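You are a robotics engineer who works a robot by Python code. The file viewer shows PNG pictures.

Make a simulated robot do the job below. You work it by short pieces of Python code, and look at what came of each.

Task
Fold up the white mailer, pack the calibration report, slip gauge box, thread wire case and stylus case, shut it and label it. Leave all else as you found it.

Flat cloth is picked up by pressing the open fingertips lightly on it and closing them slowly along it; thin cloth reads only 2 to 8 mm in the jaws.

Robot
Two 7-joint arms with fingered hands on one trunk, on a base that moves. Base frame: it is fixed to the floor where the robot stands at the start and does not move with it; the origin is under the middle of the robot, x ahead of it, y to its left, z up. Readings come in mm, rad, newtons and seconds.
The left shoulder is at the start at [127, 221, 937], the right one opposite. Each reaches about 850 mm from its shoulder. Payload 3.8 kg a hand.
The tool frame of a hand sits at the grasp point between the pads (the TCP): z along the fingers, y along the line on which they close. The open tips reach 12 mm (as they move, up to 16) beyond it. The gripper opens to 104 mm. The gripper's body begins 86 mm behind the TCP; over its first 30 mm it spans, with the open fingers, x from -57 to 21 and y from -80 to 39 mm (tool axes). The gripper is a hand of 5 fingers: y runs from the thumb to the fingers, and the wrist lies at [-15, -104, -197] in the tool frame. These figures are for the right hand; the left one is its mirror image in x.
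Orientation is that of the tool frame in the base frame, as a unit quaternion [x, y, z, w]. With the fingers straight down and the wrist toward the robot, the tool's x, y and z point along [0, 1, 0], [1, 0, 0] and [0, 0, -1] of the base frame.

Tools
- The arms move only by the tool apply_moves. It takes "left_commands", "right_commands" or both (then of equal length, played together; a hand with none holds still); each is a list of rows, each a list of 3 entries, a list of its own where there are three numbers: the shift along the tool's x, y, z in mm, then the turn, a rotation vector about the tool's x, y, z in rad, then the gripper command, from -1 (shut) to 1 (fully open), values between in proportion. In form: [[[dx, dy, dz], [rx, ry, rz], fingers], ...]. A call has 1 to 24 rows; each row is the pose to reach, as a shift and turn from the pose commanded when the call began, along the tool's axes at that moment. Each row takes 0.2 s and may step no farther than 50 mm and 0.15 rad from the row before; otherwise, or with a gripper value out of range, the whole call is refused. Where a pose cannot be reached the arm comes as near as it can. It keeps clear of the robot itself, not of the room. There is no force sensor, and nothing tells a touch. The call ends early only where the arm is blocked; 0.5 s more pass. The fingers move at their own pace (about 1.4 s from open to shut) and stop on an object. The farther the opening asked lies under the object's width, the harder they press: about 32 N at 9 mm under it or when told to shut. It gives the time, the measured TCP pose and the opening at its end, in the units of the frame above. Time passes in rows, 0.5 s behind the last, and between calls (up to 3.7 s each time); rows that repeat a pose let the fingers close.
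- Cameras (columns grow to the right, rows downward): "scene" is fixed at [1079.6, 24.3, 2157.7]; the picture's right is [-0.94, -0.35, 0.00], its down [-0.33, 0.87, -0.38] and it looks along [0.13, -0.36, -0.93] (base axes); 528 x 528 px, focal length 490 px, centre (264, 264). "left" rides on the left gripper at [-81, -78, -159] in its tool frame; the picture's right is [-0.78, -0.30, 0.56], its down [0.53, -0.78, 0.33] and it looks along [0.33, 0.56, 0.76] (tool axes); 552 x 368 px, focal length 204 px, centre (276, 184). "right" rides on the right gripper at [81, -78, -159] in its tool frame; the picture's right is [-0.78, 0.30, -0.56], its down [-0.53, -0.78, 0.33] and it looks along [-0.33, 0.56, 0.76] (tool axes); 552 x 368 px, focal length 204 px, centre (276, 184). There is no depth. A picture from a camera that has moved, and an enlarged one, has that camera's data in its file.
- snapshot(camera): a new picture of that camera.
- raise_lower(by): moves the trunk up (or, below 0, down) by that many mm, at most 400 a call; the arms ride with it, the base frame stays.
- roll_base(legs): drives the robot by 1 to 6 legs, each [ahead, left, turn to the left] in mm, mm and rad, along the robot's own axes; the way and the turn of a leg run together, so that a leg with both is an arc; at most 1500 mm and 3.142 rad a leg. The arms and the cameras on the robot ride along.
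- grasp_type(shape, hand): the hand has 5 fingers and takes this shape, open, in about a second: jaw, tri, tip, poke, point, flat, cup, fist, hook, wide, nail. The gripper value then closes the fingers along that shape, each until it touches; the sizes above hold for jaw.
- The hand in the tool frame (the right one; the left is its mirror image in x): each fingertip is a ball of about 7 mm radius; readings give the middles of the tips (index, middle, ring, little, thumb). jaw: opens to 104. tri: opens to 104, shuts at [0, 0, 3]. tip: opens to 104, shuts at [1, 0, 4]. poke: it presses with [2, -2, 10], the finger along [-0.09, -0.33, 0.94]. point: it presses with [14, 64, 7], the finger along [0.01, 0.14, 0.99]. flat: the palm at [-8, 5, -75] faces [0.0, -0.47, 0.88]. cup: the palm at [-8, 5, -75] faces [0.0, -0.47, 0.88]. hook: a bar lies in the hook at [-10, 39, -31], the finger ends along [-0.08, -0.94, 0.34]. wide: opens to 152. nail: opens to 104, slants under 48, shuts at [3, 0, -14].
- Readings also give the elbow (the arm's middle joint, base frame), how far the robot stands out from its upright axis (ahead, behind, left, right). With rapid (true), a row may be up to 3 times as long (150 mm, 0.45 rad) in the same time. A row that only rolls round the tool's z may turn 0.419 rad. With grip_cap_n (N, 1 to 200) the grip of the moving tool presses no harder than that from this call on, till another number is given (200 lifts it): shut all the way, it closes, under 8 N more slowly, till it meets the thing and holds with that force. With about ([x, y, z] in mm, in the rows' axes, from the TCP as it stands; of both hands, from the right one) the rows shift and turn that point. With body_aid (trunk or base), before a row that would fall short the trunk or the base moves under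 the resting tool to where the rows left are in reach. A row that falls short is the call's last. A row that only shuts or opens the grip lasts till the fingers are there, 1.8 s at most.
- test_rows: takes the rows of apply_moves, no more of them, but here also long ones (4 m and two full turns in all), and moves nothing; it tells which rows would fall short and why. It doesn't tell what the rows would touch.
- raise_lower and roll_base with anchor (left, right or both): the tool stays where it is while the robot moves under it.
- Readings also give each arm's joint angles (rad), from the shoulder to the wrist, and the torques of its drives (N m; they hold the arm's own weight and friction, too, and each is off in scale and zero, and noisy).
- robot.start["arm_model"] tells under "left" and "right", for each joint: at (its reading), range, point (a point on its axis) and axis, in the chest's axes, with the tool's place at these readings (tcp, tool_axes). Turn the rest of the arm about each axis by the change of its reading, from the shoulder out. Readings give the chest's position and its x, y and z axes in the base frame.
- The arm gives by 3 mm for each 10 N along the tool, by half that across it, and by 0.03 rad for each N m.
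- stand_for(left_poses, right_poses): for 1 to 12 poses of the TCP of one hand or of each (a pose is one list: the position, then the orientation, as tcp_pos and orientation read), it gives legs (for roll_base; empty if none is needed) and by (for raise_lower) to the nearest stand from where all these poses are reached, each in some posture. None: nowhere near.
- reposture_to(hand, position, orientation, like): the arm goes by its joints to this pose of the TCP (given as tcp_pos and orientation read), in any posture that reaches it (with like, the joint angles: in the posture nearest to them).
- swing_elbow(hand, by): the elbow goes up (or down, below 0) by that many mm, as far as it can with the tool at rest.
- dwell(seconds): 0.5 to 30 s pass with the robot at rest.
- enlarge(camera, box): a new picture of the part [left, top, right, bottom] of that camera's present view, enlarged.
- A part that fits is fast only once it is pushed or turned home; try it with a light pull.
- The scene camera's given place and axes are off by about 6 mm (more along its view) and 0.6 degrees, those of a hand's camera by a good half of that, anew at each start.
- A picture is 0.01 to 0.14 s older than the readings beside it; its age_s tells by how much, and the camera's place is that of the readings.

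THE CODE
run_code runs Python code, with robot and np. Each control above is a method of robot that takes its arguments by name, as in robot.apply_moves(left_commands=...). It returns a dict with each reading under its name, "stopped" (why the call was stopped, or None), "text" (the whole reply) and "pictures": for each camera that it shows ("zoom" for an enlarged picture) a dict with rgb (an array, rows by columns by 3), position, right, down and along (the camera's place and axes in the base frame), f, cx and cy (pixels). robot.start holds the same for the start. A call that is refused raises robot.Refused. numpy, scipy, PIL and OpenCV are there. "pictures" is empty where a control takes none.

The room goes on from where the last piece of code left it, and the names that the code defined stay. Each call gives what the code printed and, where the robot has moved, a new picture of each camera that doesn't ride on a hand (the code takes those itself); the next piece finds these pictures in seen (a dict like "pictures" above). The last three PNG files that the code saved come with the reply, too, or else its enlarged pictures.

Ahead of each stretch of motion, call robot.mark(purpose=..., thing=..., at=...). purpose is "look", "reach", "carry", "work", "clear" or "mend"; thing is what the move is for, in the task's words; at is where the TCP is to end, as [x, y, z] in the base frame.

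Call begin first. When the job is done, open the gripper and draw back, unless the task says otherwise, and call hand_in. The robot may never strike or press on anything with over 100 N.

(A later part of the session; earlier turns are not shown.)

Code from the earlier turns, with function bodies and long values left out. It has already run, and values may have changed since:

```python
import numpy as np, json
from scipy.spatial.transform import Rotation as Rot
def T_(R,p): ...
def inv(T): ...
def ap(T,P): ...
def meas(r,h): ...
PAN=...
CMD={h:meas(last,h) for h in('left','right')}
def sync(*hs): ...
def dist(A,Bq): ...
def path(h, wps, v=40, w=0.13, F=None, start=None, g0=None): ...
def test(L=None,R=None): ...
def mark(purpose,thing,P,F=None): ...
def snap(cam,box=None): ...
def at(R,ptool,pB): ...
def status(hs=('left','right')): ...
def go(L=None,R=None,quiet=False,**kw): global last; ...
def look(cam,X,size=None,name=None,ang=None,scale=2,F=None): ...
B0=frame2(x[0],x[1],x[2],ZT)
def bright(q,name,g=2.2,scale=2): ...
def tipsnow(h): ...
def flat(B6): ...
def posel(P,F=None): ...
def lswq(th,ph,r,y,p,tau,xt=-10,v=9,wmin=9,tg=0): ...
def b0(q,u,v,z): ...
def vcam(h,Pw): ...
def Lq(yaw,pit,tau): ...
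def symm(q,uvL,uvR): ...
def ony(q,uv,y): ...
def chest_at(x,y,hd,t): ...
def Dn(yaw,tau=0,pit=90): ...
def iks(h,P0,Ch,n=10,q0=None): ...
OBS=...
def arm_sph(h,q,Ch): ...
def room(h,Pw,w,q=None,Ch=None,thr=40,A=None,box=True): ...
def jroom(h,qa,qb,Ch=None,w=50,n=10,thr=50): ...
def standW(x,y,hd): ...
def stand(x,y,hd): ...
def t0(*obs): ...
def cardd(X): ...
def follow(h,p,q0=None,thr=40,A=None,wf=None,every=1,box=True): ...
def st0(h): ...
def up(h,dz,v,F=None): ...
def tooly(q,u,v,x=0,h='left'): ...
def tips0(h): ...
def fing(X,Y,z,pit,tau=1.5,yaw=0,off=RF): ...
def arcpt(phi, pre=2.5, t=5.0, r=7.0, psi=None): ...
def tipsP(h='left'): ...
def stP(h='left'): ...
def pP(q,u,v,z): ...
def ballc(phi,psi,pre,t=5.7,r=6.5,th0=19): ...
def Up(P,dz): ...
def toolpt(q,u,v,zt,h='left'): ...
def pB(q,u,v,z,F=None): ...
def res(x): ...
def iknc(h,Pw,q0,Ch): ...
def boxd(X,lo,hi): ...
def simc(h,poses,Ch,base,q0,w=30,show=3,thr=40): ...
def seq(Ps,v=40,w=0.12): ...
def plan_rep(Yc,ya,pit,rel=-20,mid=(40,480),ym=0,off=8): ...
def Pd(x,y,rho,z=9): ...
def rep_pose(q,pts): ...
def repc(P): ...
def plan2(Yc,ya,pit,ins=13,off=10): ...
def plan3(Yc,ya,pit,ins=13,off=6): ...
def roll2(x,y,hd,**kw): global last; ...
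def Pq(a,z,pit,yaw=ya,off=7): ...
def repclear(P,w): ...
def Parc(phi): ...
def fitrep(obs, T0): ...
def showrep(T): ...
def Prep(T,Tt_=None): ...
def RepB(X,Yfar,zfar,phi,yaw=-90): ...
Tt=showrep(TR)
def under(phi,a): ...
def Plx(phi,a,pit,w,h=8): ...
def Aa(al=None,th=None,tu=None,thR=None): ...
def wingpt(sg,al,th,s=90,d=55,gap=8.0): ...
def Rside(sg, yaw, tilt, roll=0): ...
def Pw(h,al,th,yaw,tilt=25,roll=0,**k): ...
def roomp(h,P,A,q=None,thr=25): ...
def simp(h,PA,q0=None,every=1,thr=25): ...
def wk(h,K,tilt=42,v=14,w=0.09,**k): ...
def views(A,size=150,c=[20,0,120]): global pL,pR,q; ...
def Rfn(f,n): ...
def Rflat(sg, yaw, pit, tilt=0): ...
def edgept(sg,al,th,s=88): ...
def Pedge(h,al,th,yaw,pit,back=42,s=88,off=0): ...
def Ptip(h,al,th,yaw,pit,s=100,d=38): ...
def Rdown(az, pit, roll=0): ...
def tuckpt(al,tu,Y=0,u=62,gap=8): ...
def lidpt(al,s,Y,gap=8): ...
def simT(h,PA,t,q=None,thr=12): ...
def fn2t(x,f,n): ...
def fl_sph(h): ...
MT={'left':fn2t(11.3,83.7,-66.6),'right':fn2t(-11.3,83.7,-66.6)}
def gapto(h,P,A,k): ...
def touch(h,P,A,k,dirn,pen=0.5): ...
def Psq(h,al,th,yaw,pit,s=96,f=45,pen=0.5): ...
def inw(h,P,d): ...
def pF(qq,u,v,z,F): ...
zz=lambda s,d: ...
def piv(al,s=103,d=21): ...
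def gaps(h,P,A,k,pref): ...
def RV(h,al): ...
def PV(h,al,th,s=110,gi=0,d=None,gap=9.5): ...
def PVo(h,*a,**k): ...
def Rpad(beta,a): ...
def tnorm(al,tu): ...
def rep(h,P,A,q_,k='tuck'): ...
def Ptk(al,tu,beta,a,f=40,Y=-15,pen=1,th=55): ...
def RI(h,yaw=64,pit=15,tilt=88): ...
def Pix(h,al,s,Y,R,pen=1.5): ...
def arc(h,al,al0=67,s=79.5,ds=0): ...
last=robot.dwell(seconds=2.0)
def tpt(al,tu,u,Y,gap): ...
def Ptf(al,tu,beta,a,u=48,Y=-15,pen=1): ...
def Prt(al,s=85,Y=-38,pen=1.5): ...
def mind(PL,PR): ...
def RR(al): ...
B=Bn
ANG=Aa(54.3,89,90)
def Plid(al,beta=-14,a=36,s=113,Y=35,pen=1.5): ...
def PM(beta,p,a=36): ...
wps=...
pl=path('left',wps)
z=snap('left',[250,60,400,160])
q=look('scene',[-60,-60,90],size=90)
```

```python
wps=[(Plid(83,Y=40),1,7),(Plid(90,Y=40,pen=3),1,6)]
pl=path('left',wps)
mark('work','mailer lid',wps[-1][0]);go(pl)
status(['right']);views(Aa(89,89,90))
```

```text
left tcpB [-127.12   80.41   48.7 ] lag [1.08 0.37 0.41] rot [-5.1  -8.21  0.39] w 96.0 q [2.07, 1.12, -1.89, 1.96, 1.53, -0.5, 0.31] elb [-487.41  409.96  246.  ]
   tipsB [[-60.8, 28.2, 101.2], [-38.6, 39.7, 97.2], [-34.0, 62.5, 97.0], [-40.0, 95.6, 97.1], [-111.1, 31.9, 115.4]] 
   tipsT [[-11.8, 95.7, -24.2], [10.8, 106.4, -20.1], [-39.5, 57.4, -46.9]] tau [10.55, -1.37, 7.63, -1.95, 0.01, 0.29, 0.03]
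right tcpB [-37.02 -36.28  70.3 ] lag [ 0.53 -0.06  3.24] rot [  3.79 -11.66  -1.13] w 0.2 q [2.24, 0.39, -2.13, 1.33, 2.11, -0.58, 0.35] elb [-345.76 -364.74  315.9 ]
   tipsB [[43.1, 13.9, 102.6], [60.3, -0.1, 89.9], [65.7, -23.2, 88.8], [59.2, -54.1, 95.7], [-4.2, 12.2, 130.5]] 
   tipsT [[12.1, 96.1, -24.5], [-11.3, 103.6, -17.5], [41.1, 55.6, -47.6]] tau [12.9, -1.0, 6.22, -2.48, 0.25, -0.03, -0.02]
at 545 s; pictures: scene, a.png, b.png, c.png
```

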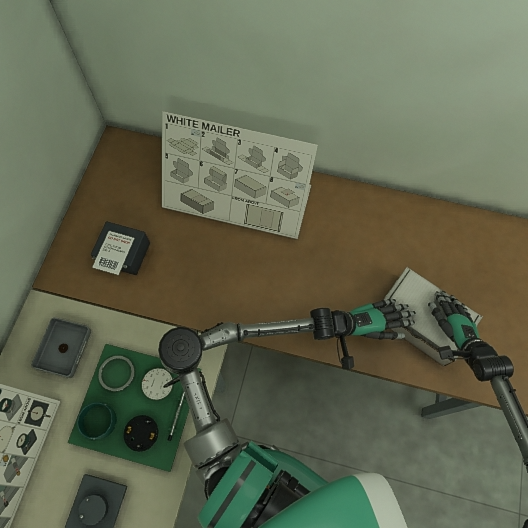

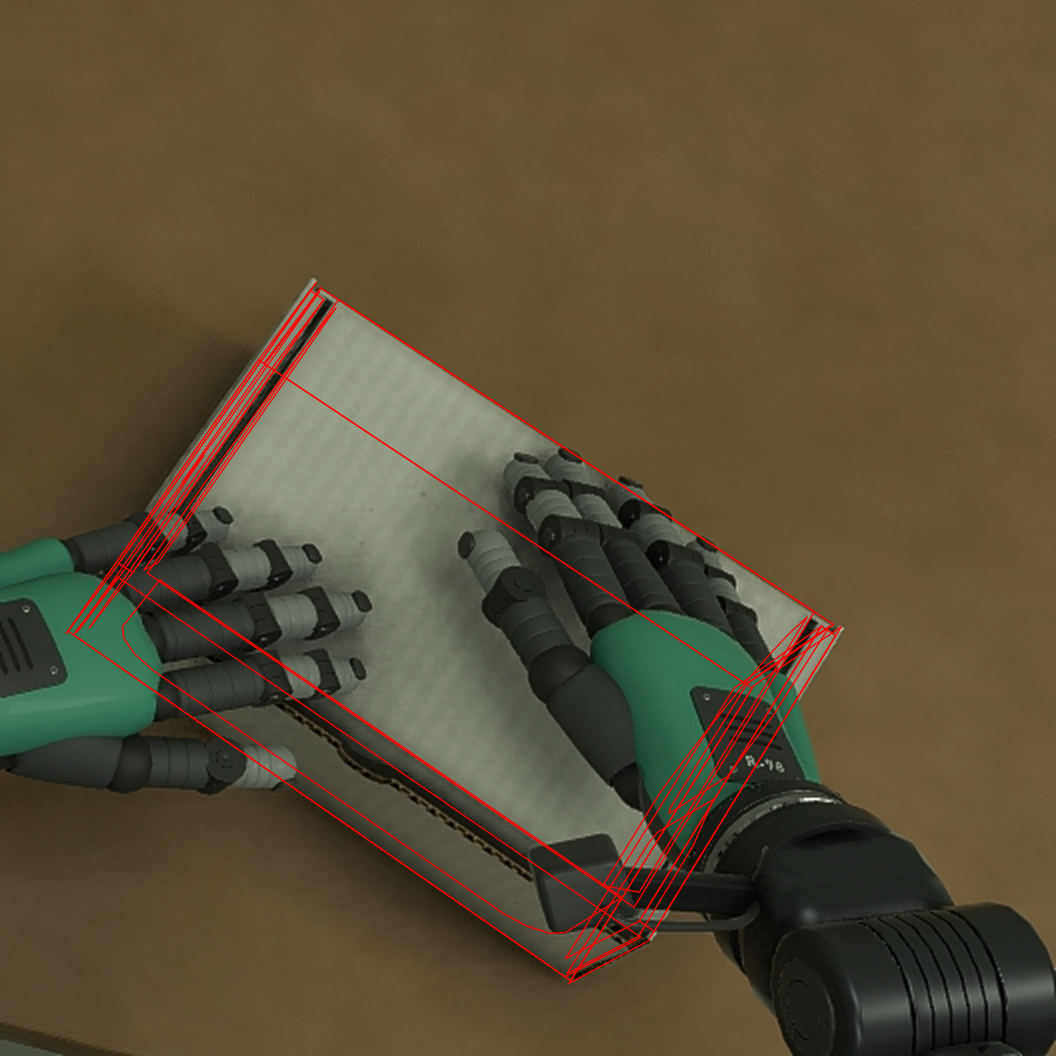

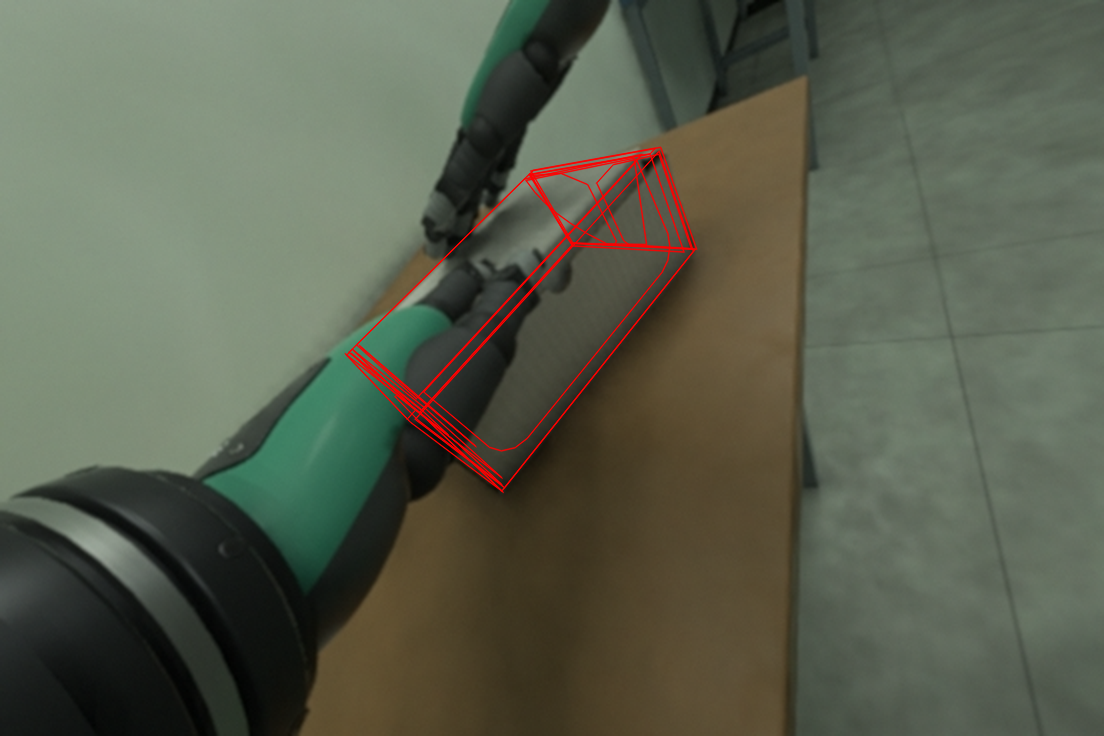

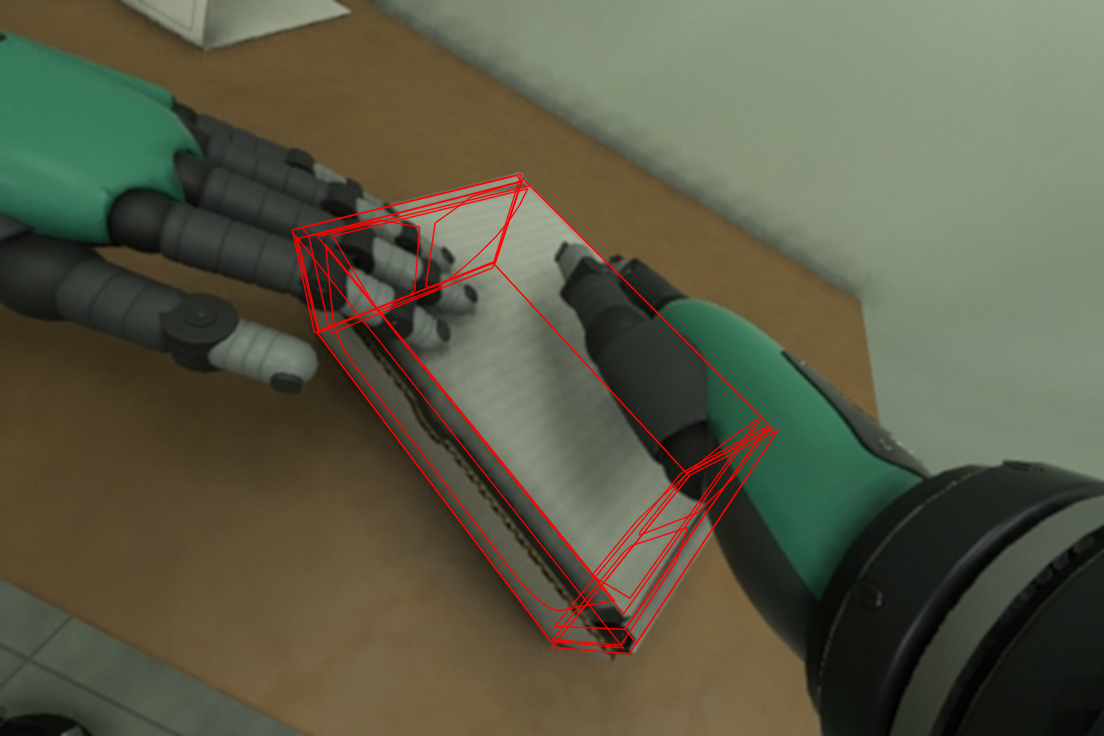

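```python
z=snap('right',[240,255,390,355]);bright(z,'a.png',1.8)
z2=snap('left',[250,50,370,130]);bright(z2,'b.png',2)
q=look('scene',[0,0,90],size=130);bright(q,'c.png',1.6)
print(lidpt(90,113,0,0),lidpt(90,113,0,8),PAN['lid'][3])
S,N=fl_sph('left');X=ap(inv(B)@meas(last,'left'),S[:,:3])
for n,x,r in zip(N,X,S[:,3]):
    if n[:2] in('ri','mi'): print(n,x.round(1),r)
```

```text
[-40.07   0.    85.09] [-39.97   0.    93.09] [(153, 102.5), (293, 102.5), (293, -102.5), (153, -102.5)]
miP [-104.1   90.   125. ] 9.8375
miP [-99.2  86.5 123.4] 9.675
miP [-94.3  82.9 121.9] 9.5125
miP [-89.4  79.3 120.4] 9.35
miP [-84.5  75.7 118.8] 9.1875
miP [-79.6  72.1 117.3] 9.024999999999999
miP [-74.7  68.6 115.7] 8.862499999999999
miP [-69.8  65.  114.2] 8.7
miM [-66.   61.9 112.1] 8.5
miM [-62.1  58.9 110.1] 8.3
miM [-58.3  55.8 108.1] 8.1
miM [-54.5  52.7 106. ] 7.8999999999999995
miM [-50.6  49.7 104. ] 7.7
miD [-48.3  47.9 102.4] 7.5600000000000005
miD [-46.1  46.1 100.9] 7.42
miD [-43.8  44.2  99.3] 7.28
miD [-41.5  42.4  97.8] 7.140000000000001
miD* [-39.2  40.6  96.3] 7.0
riP [-97. 106. 123.] 9.8375
riP [-92.4 103.  121.3] 9.675
riP [-87.8  99.9 119.7] 9.5125
riP [-83.2  96.8 118. ] 9.35
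riP [-78.6  93.7 116.3] 9.1875
riP [-74.   90.6 114.7] 9.024999999999999
riP [-69.4  87.5 113. ] 8.862499999999999
riP [-64.8  84.5 111.3] 8.7
riM [-61.   82.  109.3] 8.5
riM [-57.3  79.4 107.3] 8.3
riM [-53.6  76.9 105.3] 8.1
riM [-49.8  74.4 103.2] 7.8999999999999995
riM [-46.1  71.9 101.2] 7.7
riD [-43.8  70.3  99.6] 7.5600000000000005
riD [-41.5  68.7  98.1] 7.42
riD [-39.3  67.   96.5] 7.28
riD [-37.   65.4  94.9] 7.140000000000001
riD* [-34.7  63.8  93.3] 7.0
at 545 s; pictures: a.png, b.png, c.png
```

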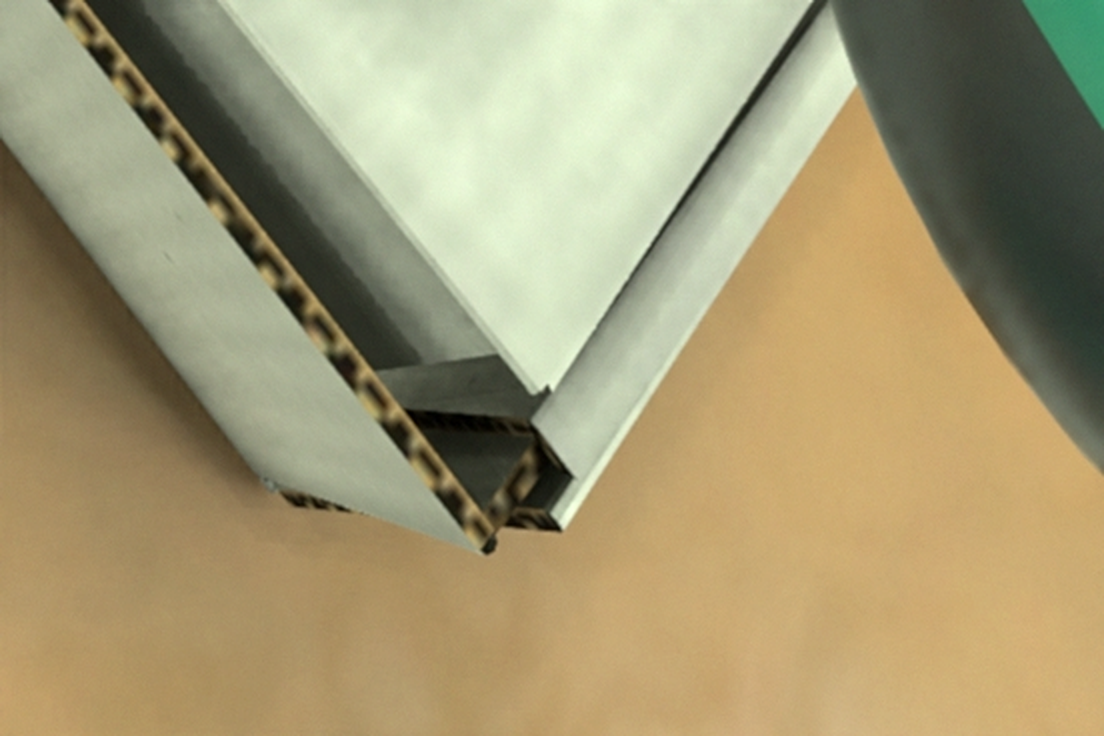

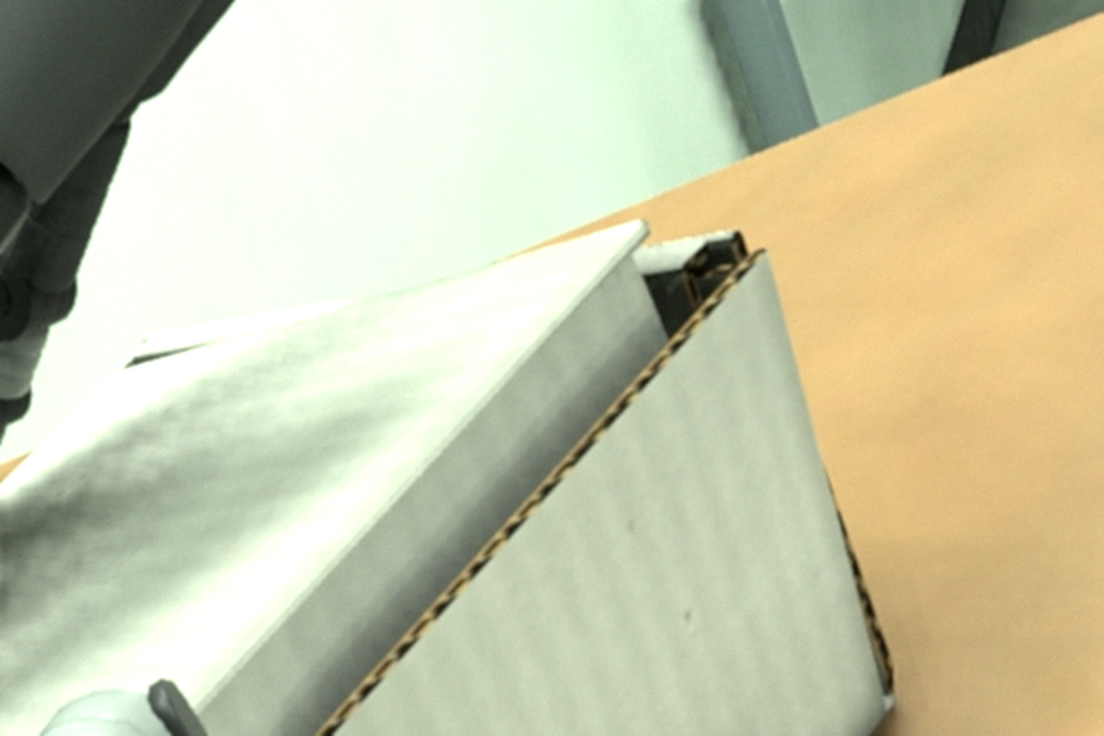

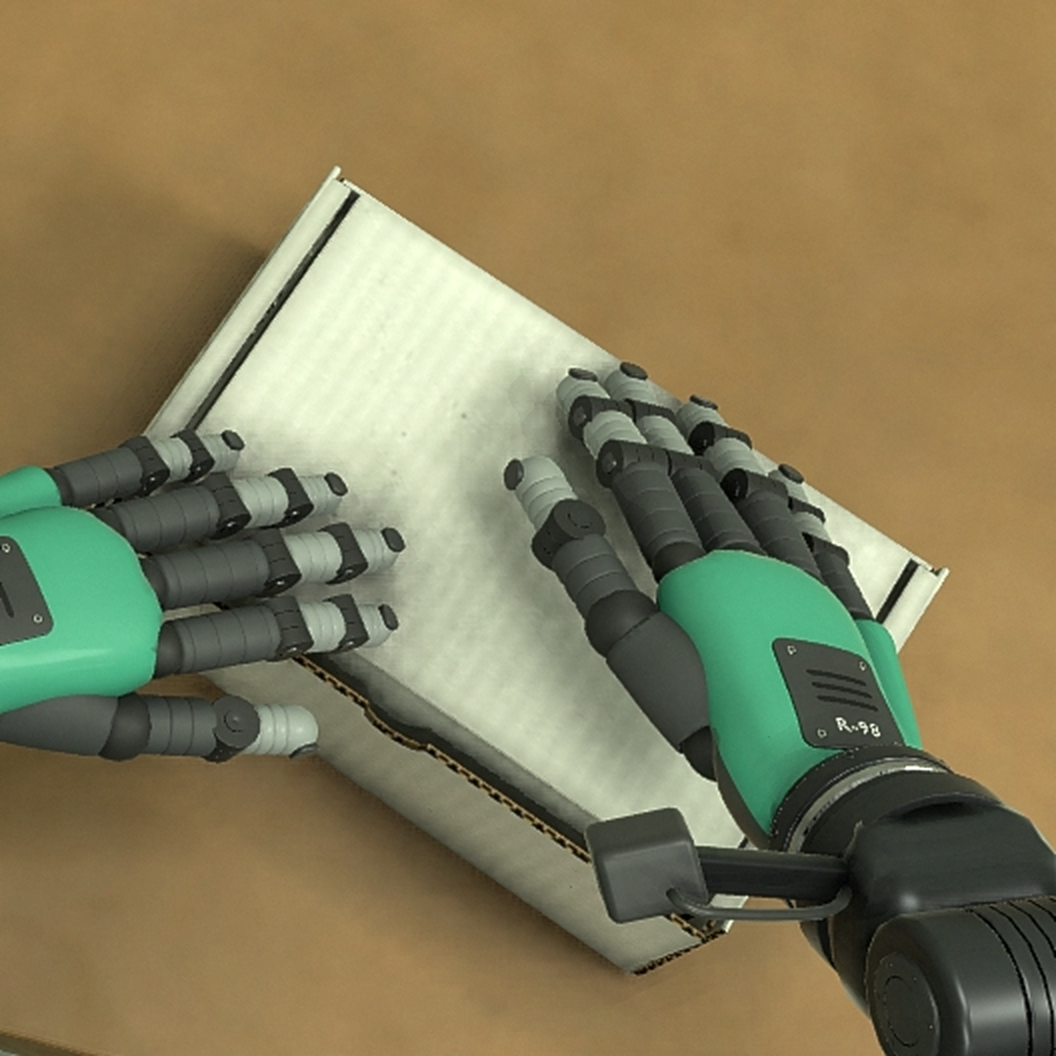

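```python
wps=[(Plid(90,Y=40,pen=12),1,4.5)]
pl=path('left',wps)
mark('work','mailer lid',wps[-1][0]);go(pl)
status(['right'])
z=snap('right',[240,255,390,355]);bright(z,'a.png',1.8)
z2=snap('left',[250,50,370,130]);bright(z2,'b.png',1.6)
q=look('scene',[0,0,90],size=130);bright(q,'c.png',1.6)
```

```text
NOTE ['stopped in row 18 (left hand): the arm was blocked; the commanded pose is now the measured one']
STOPPED stopped in row 18 (left hand): the arm was blocked; the commanded pose is now the measured one
left tcpB [-117.91   77.83   30.7 ] lag [10.29 -2.22 85.7 ] rot [ -58.84 -182.83   -9.33] w 96.0 q [1.93, 1.16, -1.88, 1.99, 1.17, -0.27, 0.48] elb [-495.12  414.14  222.6 ]
   tipsB [[-61.8, 28.6, 97.2], [-42.8, 39.7, 86.5], [-37.4, 63.6, 85.7], [-43.5, 96.1, 85.2], [-114.4, 33.0, 101.6]] 
   tipsT [[-11.1, 96.2, -24.7], [10.0, 99.7, -12.8], [-39.5, 57.4, -46.9]] tau [6.62, -1.64, 3.2, -2.09, 0.32, -1.34, 0.19]
right tcpB [-39.21 -35.58  71.2 ] lag [-1.67  0.65  4.14] rot [  2.46 -14.32  -1.65] w 0.2 q [2.24, 0.39, -2.13, 1.33, 2.1, -0.57, 0.36] elb [-347.33 -361.56  318.2 ]
   tipsB [[40.9, 14.6, 103.7], [60.1, 1.6, 93.7], [63.4, -22.6, 90.0], [56.9, -53.4, 96.9], [-6.5, 13.0, 131.4]] 
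   tipsT [[12.1, 96.1, -24.5], [-10.7, 106.0, -20.0], [41.1, 55.6, -47.6]] tau [14.16, 0.28, 6.02, -2.68, -0.04, 0.49, 0.09]
at 550 s; pictures: scene, a.png, b.png, c.png
```

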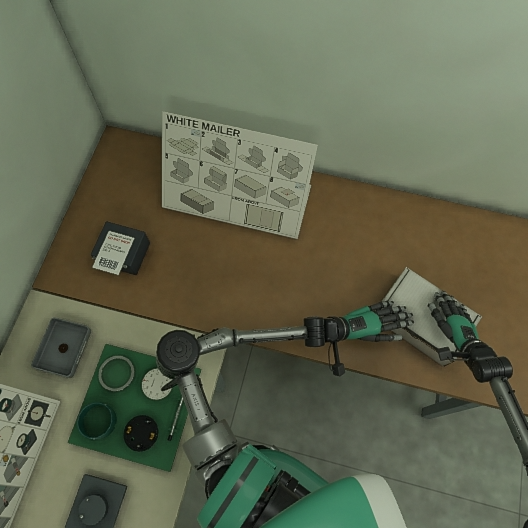

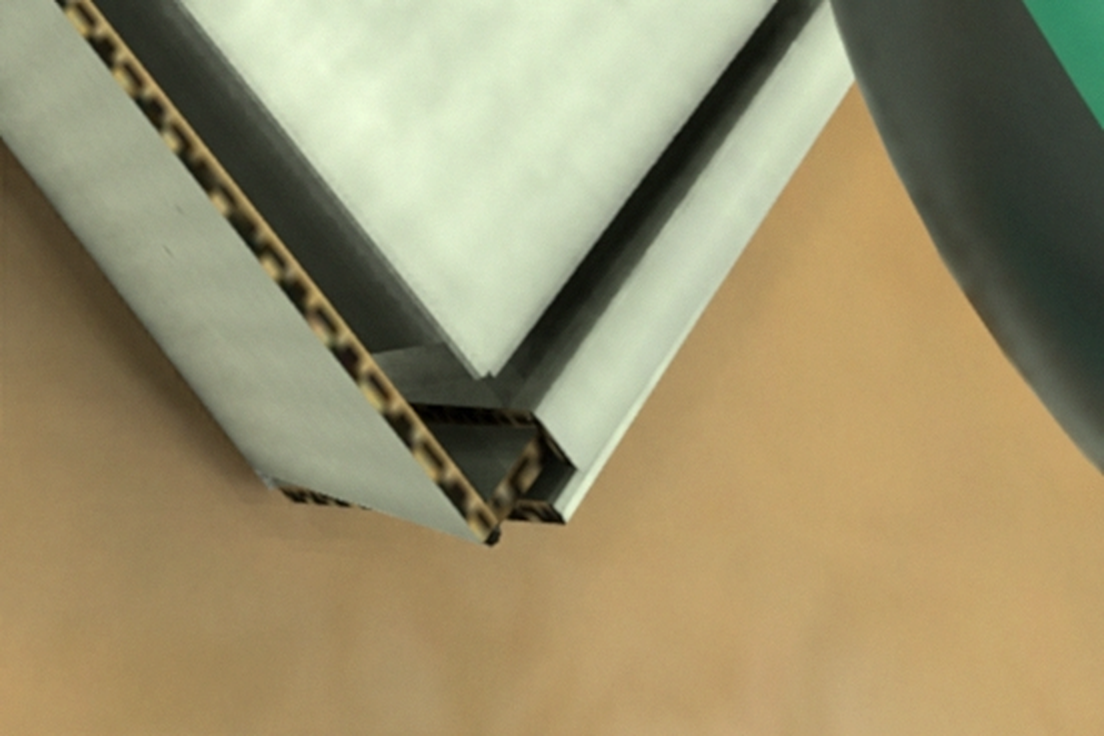

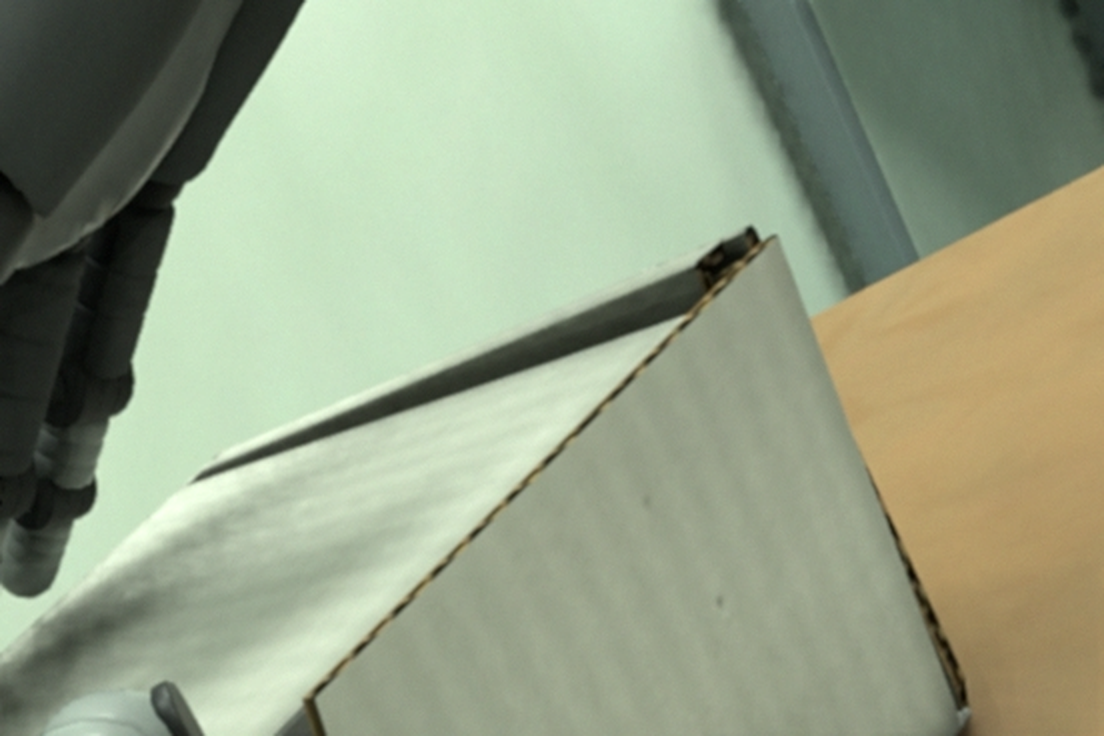

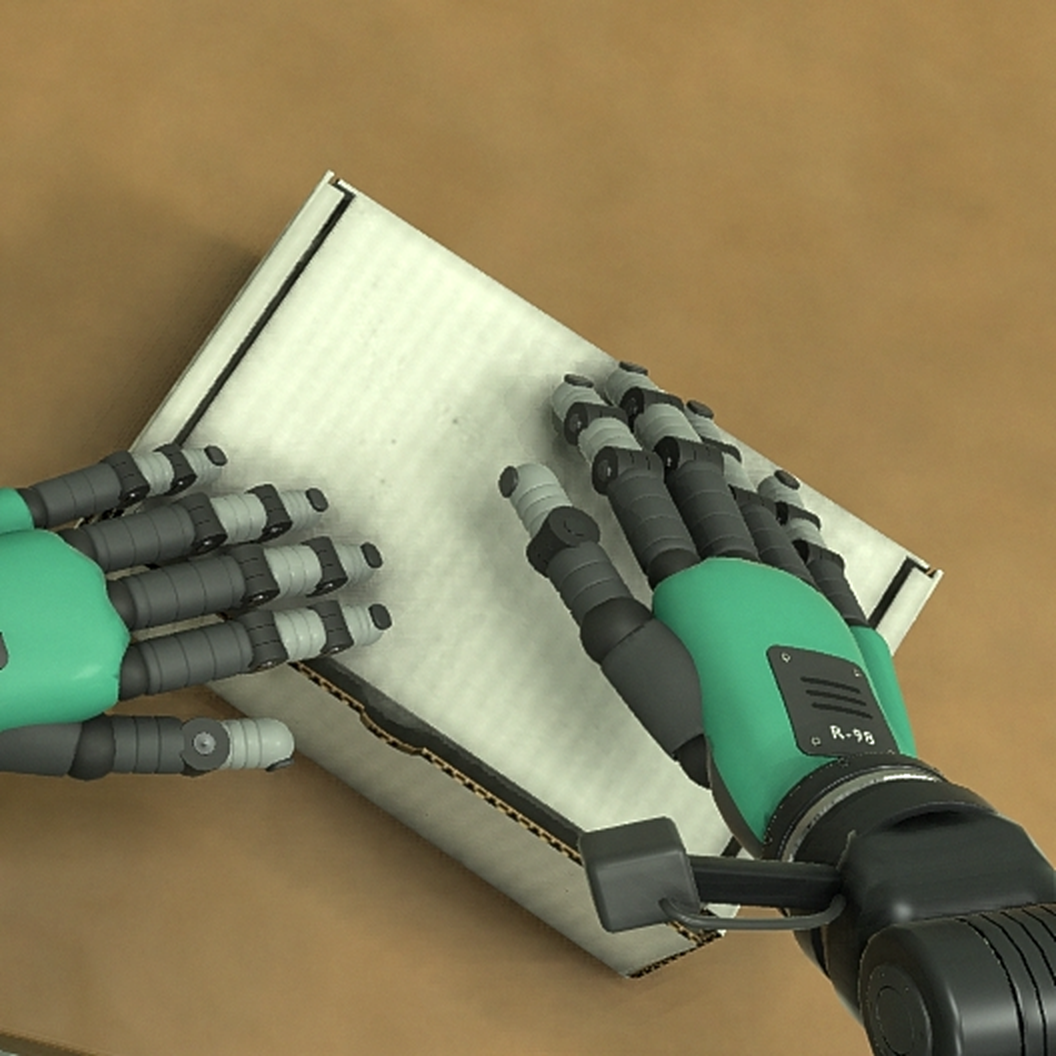

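```python
print(last['text'][:2500])
sync('left')
for h in('left','right'):
    d=tipsnow(h)-np.array(last[h+'_fingertips']);print(h,d.round(1).tolist())
```

```text
t: 550.3
left_tcp_pos: [898.8, -382.0, 880.7]
left_orientation: [0.872, -0.428, -0.141, 0.191]
left_grip_width: 96.0
left_shape: flat
left_fingertips: [[-11.1, 96.2, -24.7], [10.0, 99.7, -12.8], [32.3, 91.3, -18.3], [54.6, 70.2, -30.6], [-39.5, 57.4, -46.9]]
left_joint angles: [1.929, 1.157, -1.878, 1.988, 1.173, -0.267, 0.485]
left_joint torques: [6.62, -1.64, 3.2, -2.09, 0.32, -1.34, 0.19]
left_elbow: [1328.5, -116.0, 1072.6]
right_tcp_pos: [767.7, -425.2, 921.2]
right_orientation: [0.984, 0.112, 0.14, 0.014]
right_grip_width: 0.2
right_shape: flat
right_fingertips: [[12.1, 96.1, -24.5], [-10.7, 106.0, -20.0], [-33.4, 97.0, -23.1], [-54.1, 76.8, -37.4], [41.1, 55.6, -47.6]]
right_joint angles: [2.241, 0.387, -2.135, 1.333, 2.1, -0.567, 0.36]
right_joint torques: [14.16, 0.28, 6.02, -2.68, -0.04, 0.49, 0.09]
right_elbow: [542.8, -37.1, 1168.2]
left joints allow a turn about the tool's z of: [0.0, 0.0]
trunk travel left (down, up): [-153.0, 303.0]
robot x, y, heading: [922.3, 216.0, -1.823]
stands out: [773.0, 379.0, 549.0, 388.0]
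chest position: [911.8, 179.0, 1074.3]
chest axes: [[-0.2396, -0.9415, -0.2369], [0.9691, -0.2467, 0.0001], [-0.0585, -0.2296, 0.9715]]
stopped in row 18 (left hand): the arm was blocked; the commanded pose is now the measured one
left [[1.6, -2.2, 10.2], [1.2, -2.4, 10.5], [1.0, -2.3, 10.8], [1.3, -3.0, 9.8], [0.7, -1.4, 7.8]]
right [[-0.3, -0.1, 1.2], [-1.4, -0.0, 0.7], [-0.1, -0.0, 0.3], [-1.5, -0.5, 1.0], [-0.4, 0.4, 1.6]]
at 550 s; pictures: scene
```

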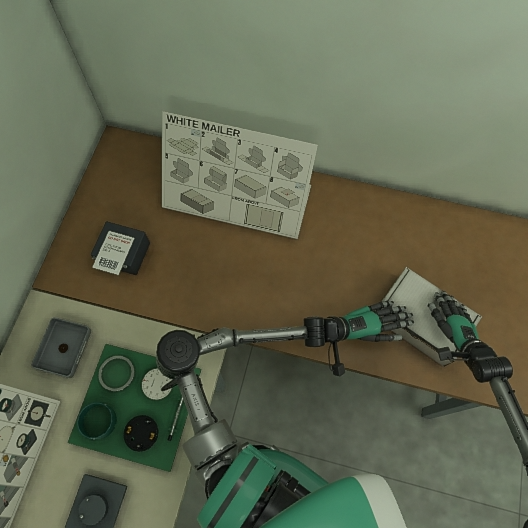

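```python
def refit(h):
    Xw=ap(CMD[h],tipsnow(h));Xt=np.array(last[h+'_fingertips'])
    R,_=Rot.align_vectors(Xw-Xw.mean(0),Xt-Xt.mean(0));R=R.as_matrix();return T_(R,Xw.mean(0)-R@Xt.mean(0))
Pf=refit('left');print(dist(Pf,CMD['left']),(inv(B)@Pf)[:3,3],B[:3,:3].T@Rot.from_matrix(Pf[:3,:3]@CMD['left'][:3,:3].T).as_rotvec())
CMD['left']=Pf
Pb=inv(B)@CMD['left']
wps=[(T_(np.eye(3),[0,0,26])@Pb,1,9),(T_(np.eye(3),[-12,14,62])@Pb,1,20)]
pl=path('left',wps)
for P,g in pl: print(ap(inv(B)@P,MT['left']).round(0),mind(P,CMD['right']).round(0))
mark('clear','mailer lid',wps[-1][0]);go(pl)
sync('left')
z=snap('right',[240,255,390,355]);bright(z,'a.png',1.8)
z2=snap('left');bright(z2,'b.png',1.5)
q=look('scene',[0,0,90],size=130);bright(q,'c.png',1.6)
```

```text
(np.float64(7.4349126213094365), np.float64(0.039352418727287355)) [-118.03   77.02   23.31] [ 0.01  0.04 -0.  ]
[-38.  39.  93.] 39.0
[-38.  39. 102.] 34.0
[-38.  39. 111.] 31.0
[-44.  46. 129.] 37.0
[-50.  53. 146.] 48.0
left tcpB [-129.84   92.02   85.3 ] lag [ 0.19  1.   -0.01] rot [1.95 0.3  5.97] w 96.0 q [2.11, 1.22, -1.89, 2.04, 1.5, -0.42, 0.28] elb [-513.51  421.62  239.7 ]
   tipsB [[-70.9, 42.6, 149.2], [-49.2, 53.5, 146.0], [-42.8, 76.8, 144.9], [-50.3, 109.6, 144.9], [-123.3, 46.6, 155.7]] 
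   tipsT [[-11.1, 96.2, -24.7], [10.7, 105.8, -19.1], [-39.5, 57.4, -46.9]] tau [10.78, -2.64, 8.82, -2.47, -0.05, 0.76, 0.04]
at 552 s; pictures: scene, a.png, b.png, c.png
```

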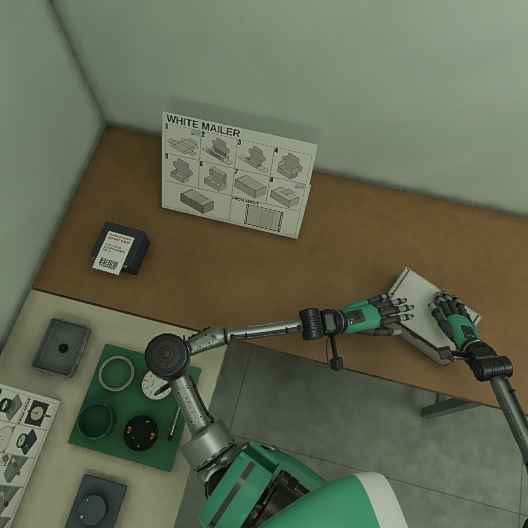

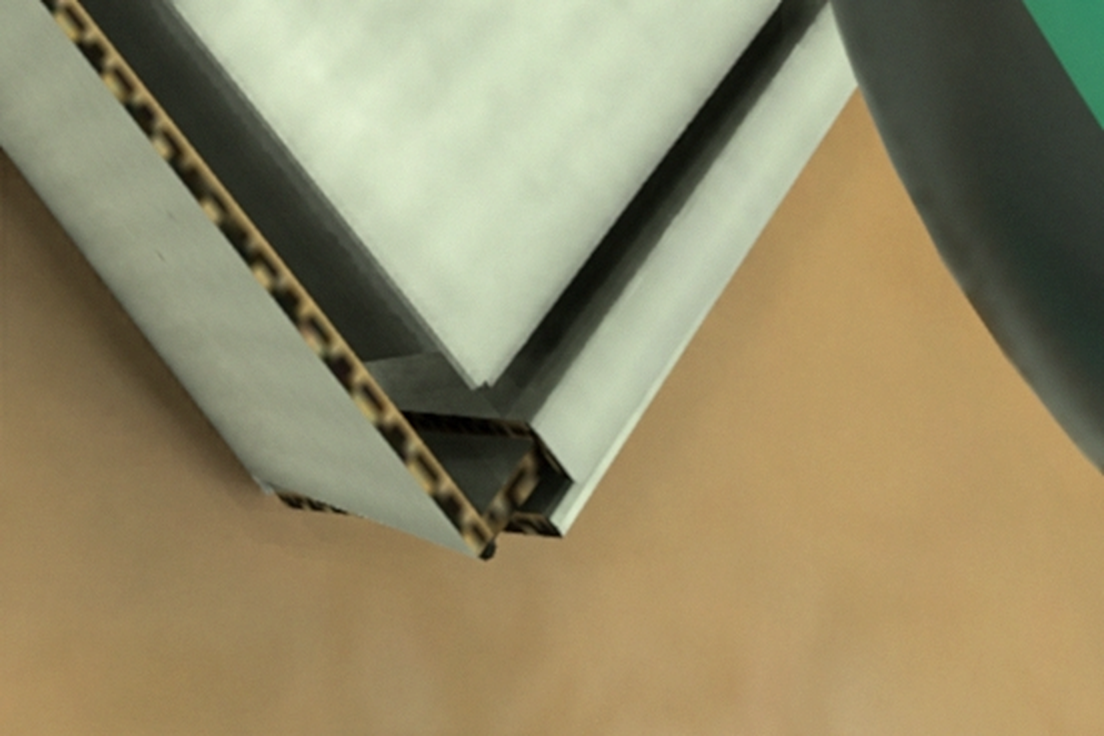

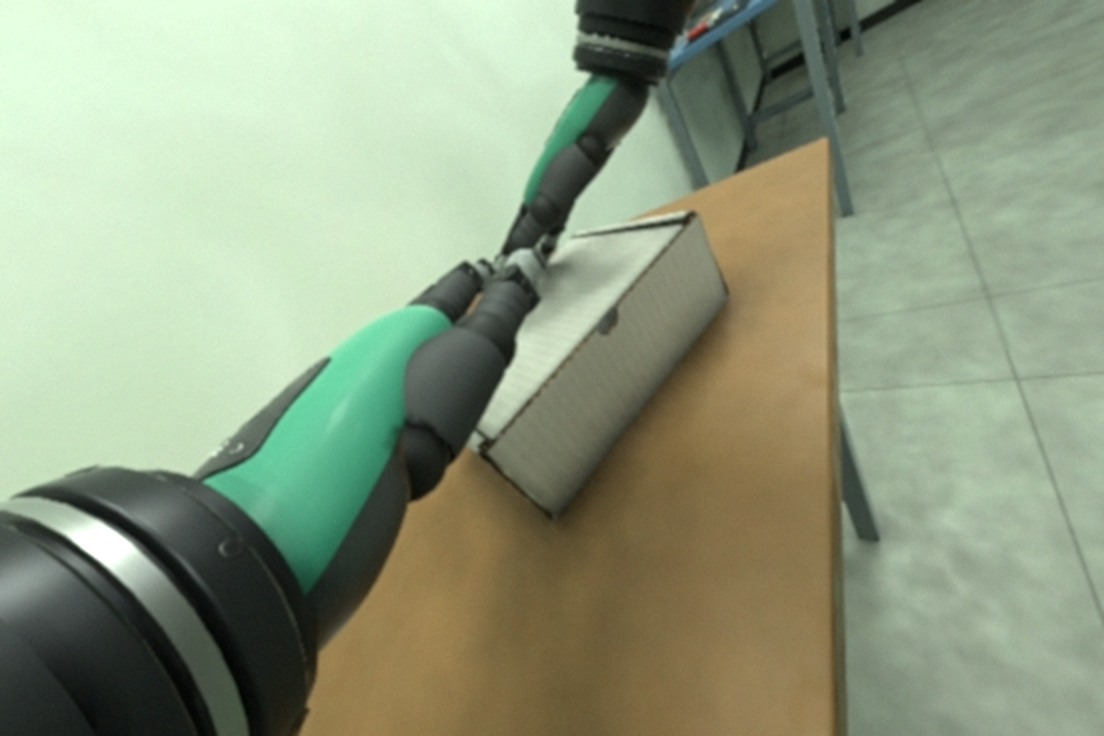

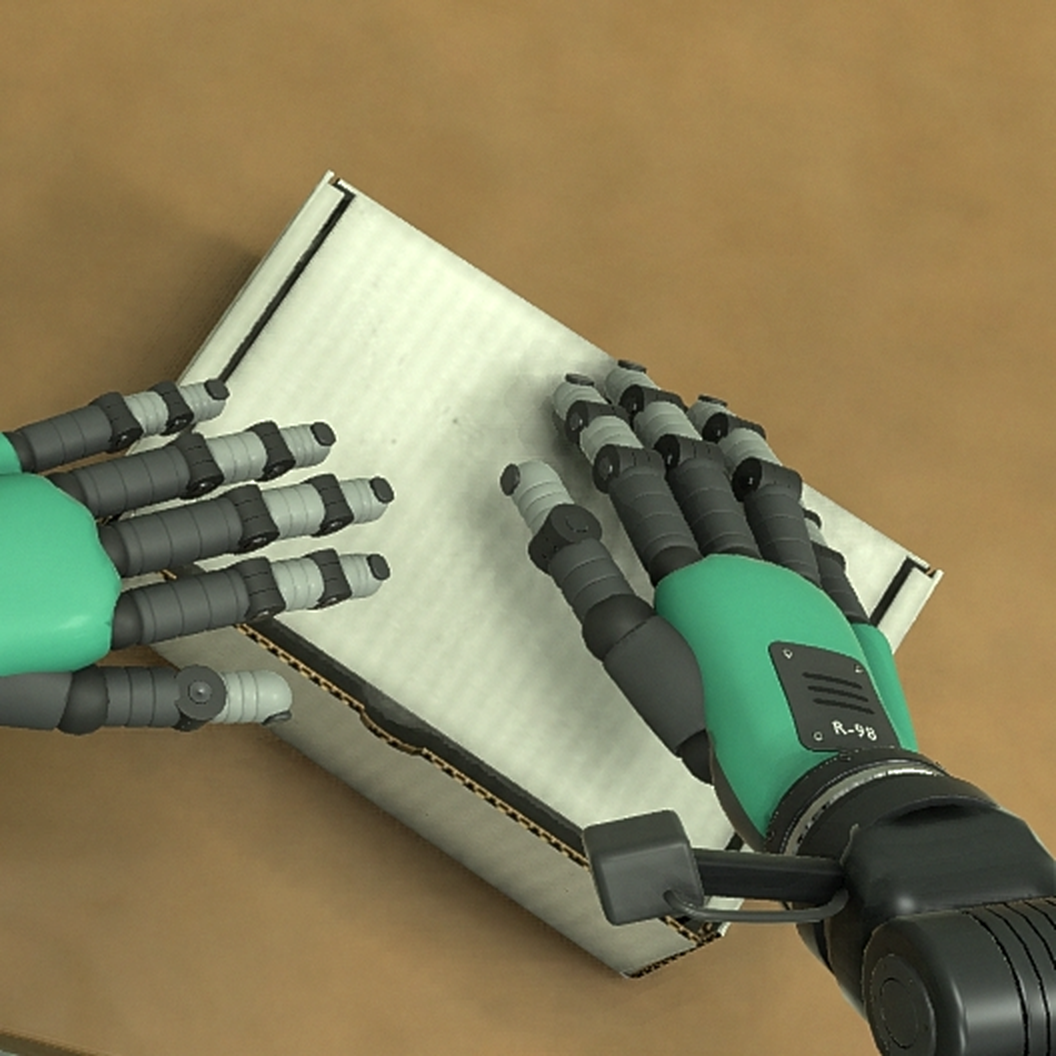

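```python
q=look('scene',[-20,875,75],size=80,F=B0);bright(q,'a.png',1.3);qlab=q
z=snap('scene',[225,165,315,245]);bright(z,'b.png',1.3)
z=snap('scene',[155,105,325,245]);bright(z,'c.png',1.3)
```

```text
at 552 s; pictures: a.png, b.png, c.png
```

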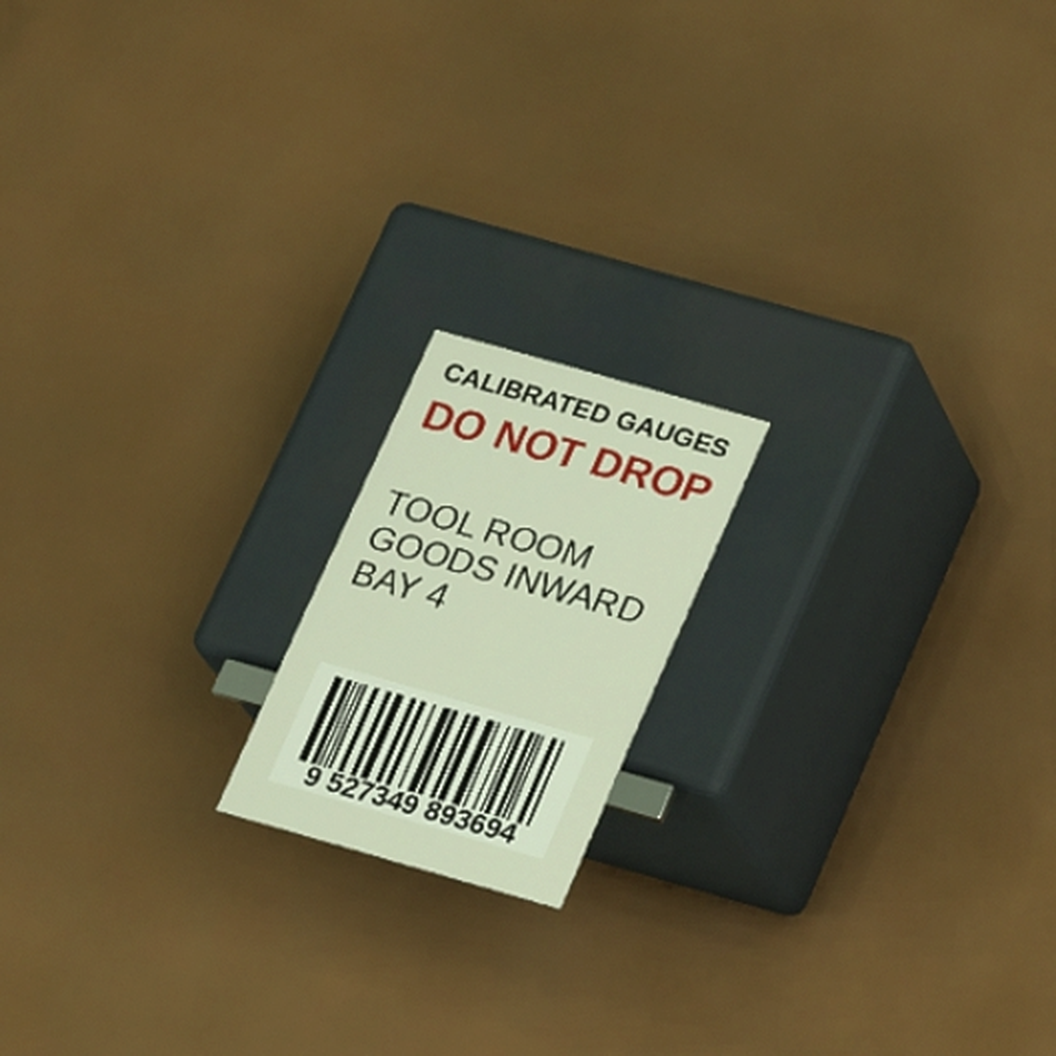

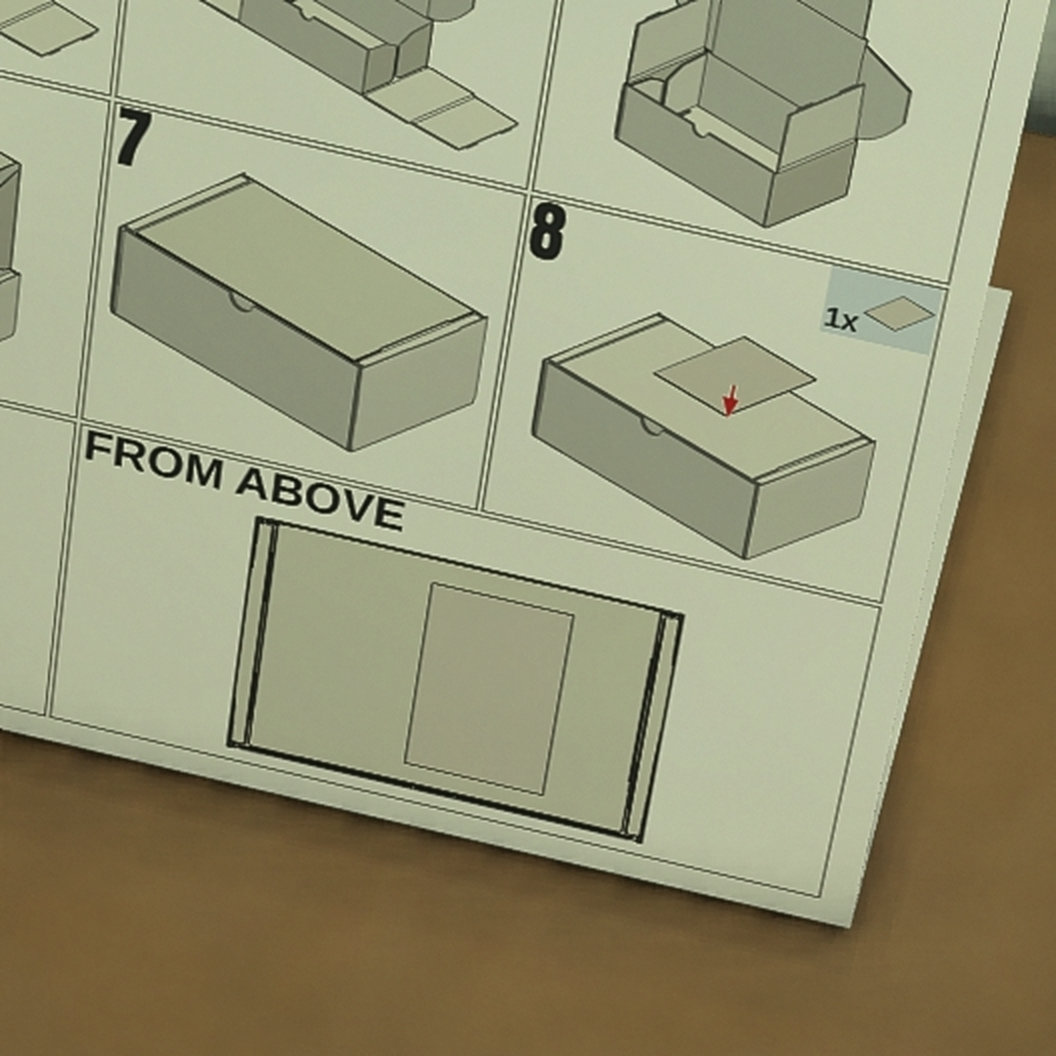

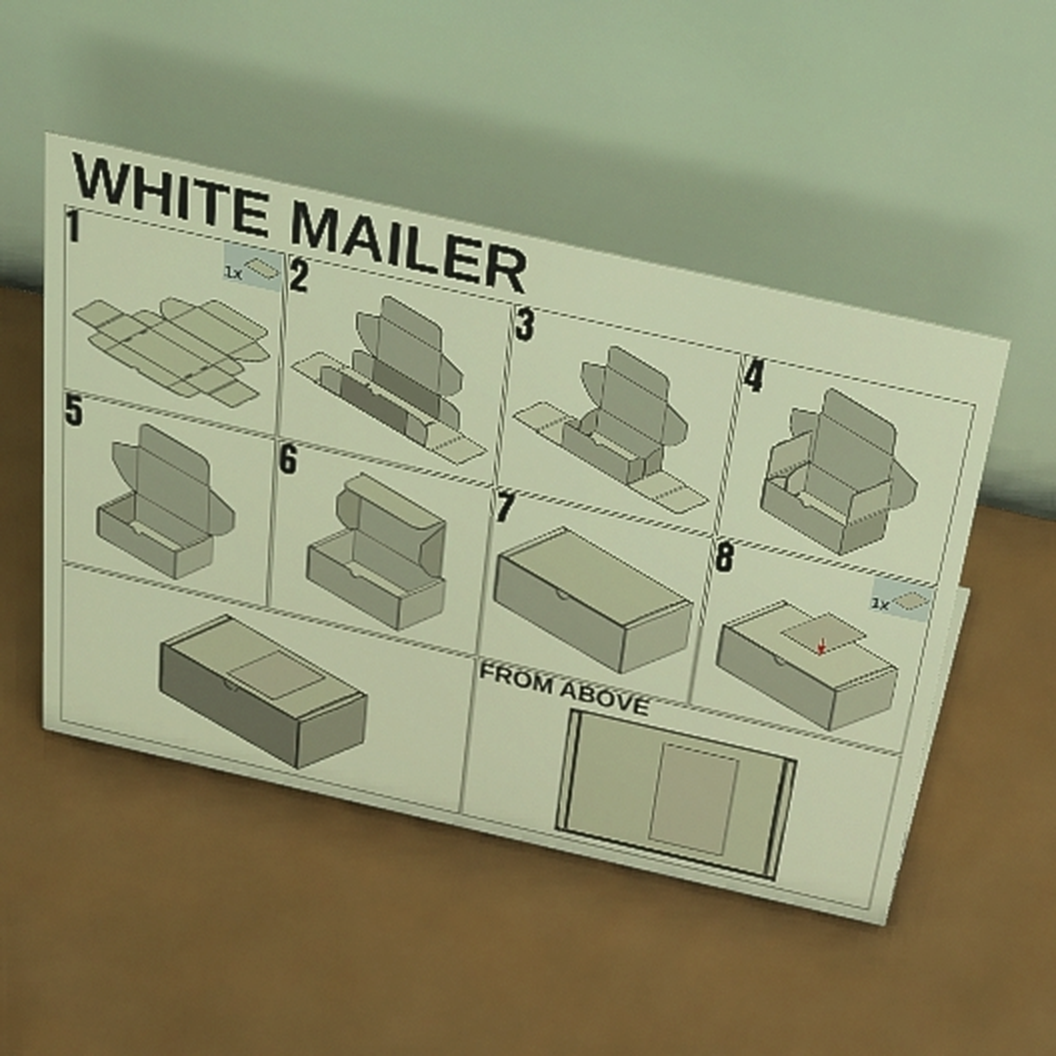

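```python
import linecache
ks=sorted([k for k in linecache.cache if k.startswith('code')],key=lambda s:int(s[4:]))
print(Tt.round(3))
print(Dn(0,0,42).round(2))
cs=[(435,330),(770,422),(562,908),(216,809)]
for z in(70,76,82):
    c=np.array([pF(qlab,u,v,z,B0) for u,v in cs]);print(z,c[:,:2].tolist(),np.linalg.norm(c-np.roll(c,1,0),axis=1).round(1))
print('bar',[pF(qlab,u,v,74,B0).tolist() for u,v in[(228,659),(213,692),(670,785),(660,818)]])
print('top',[pF(qlab,u,v,75,B0).tolist() for u,v in[(400,203),(905,342),(722,793),(195,645)]],'foot',[pF(qlab,u,v,0,B0).tolist() for u,v in[(803,914),(982,488)]])
# card: label place from above
z=snap('scene',[240,198,290,238]);bright(z,'b.png',1.4);zc=z
print(OBS.keys())
```

```text
[[ -0.07   1.     0.04   7.33]
 [ -0.1   -0.04   0.99  -6.15]
 [  0.99   0.07   0.1  -11.91]
 [  0.     0.     0.     1.  ]]
[[ 0.    0.67  0.74]
 [ 1.    0.    0.  ]
 [ 0.    0.74 -0.67]]
70 [[22.6, 915.4], [20.2, 838.8], [-94.9, 841.8], [-92.3, 918.9]] [115.   76.6 115.1  77.1]
76 [[20.3, 912.7], [17.9, 836.4], [-96.6, 839.4], [-94.1, 916.1]] [114.5  76.3 114.5  76.7]
82 [[17.9, 910.0], [15.6, 834.1], [-98.4, 837.0], [-95.8, 913.3]] [113.7  75.9 114.   76.3]
bar [[-61.3, 927.4, 74.0], [-69.1, 927.5, 74.0], [-64.8, 828.4, 74.0], [-72.3, 827.8, 74.0]]
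top [[47.2, 931.5, 75.0], [43.2, 815.6, 75.0], [-64.1, 817.0, 75.0], [-60.4, 934.7, 75.0]] foot [[-62.4, 818.5, 0.0], [43.9, 815.0, 0.0]]
dict_keys(['printer', 'card', 'wallX', 'wallY', 'tab2', 'card2'])
at 552 s; pictures: b.png
```

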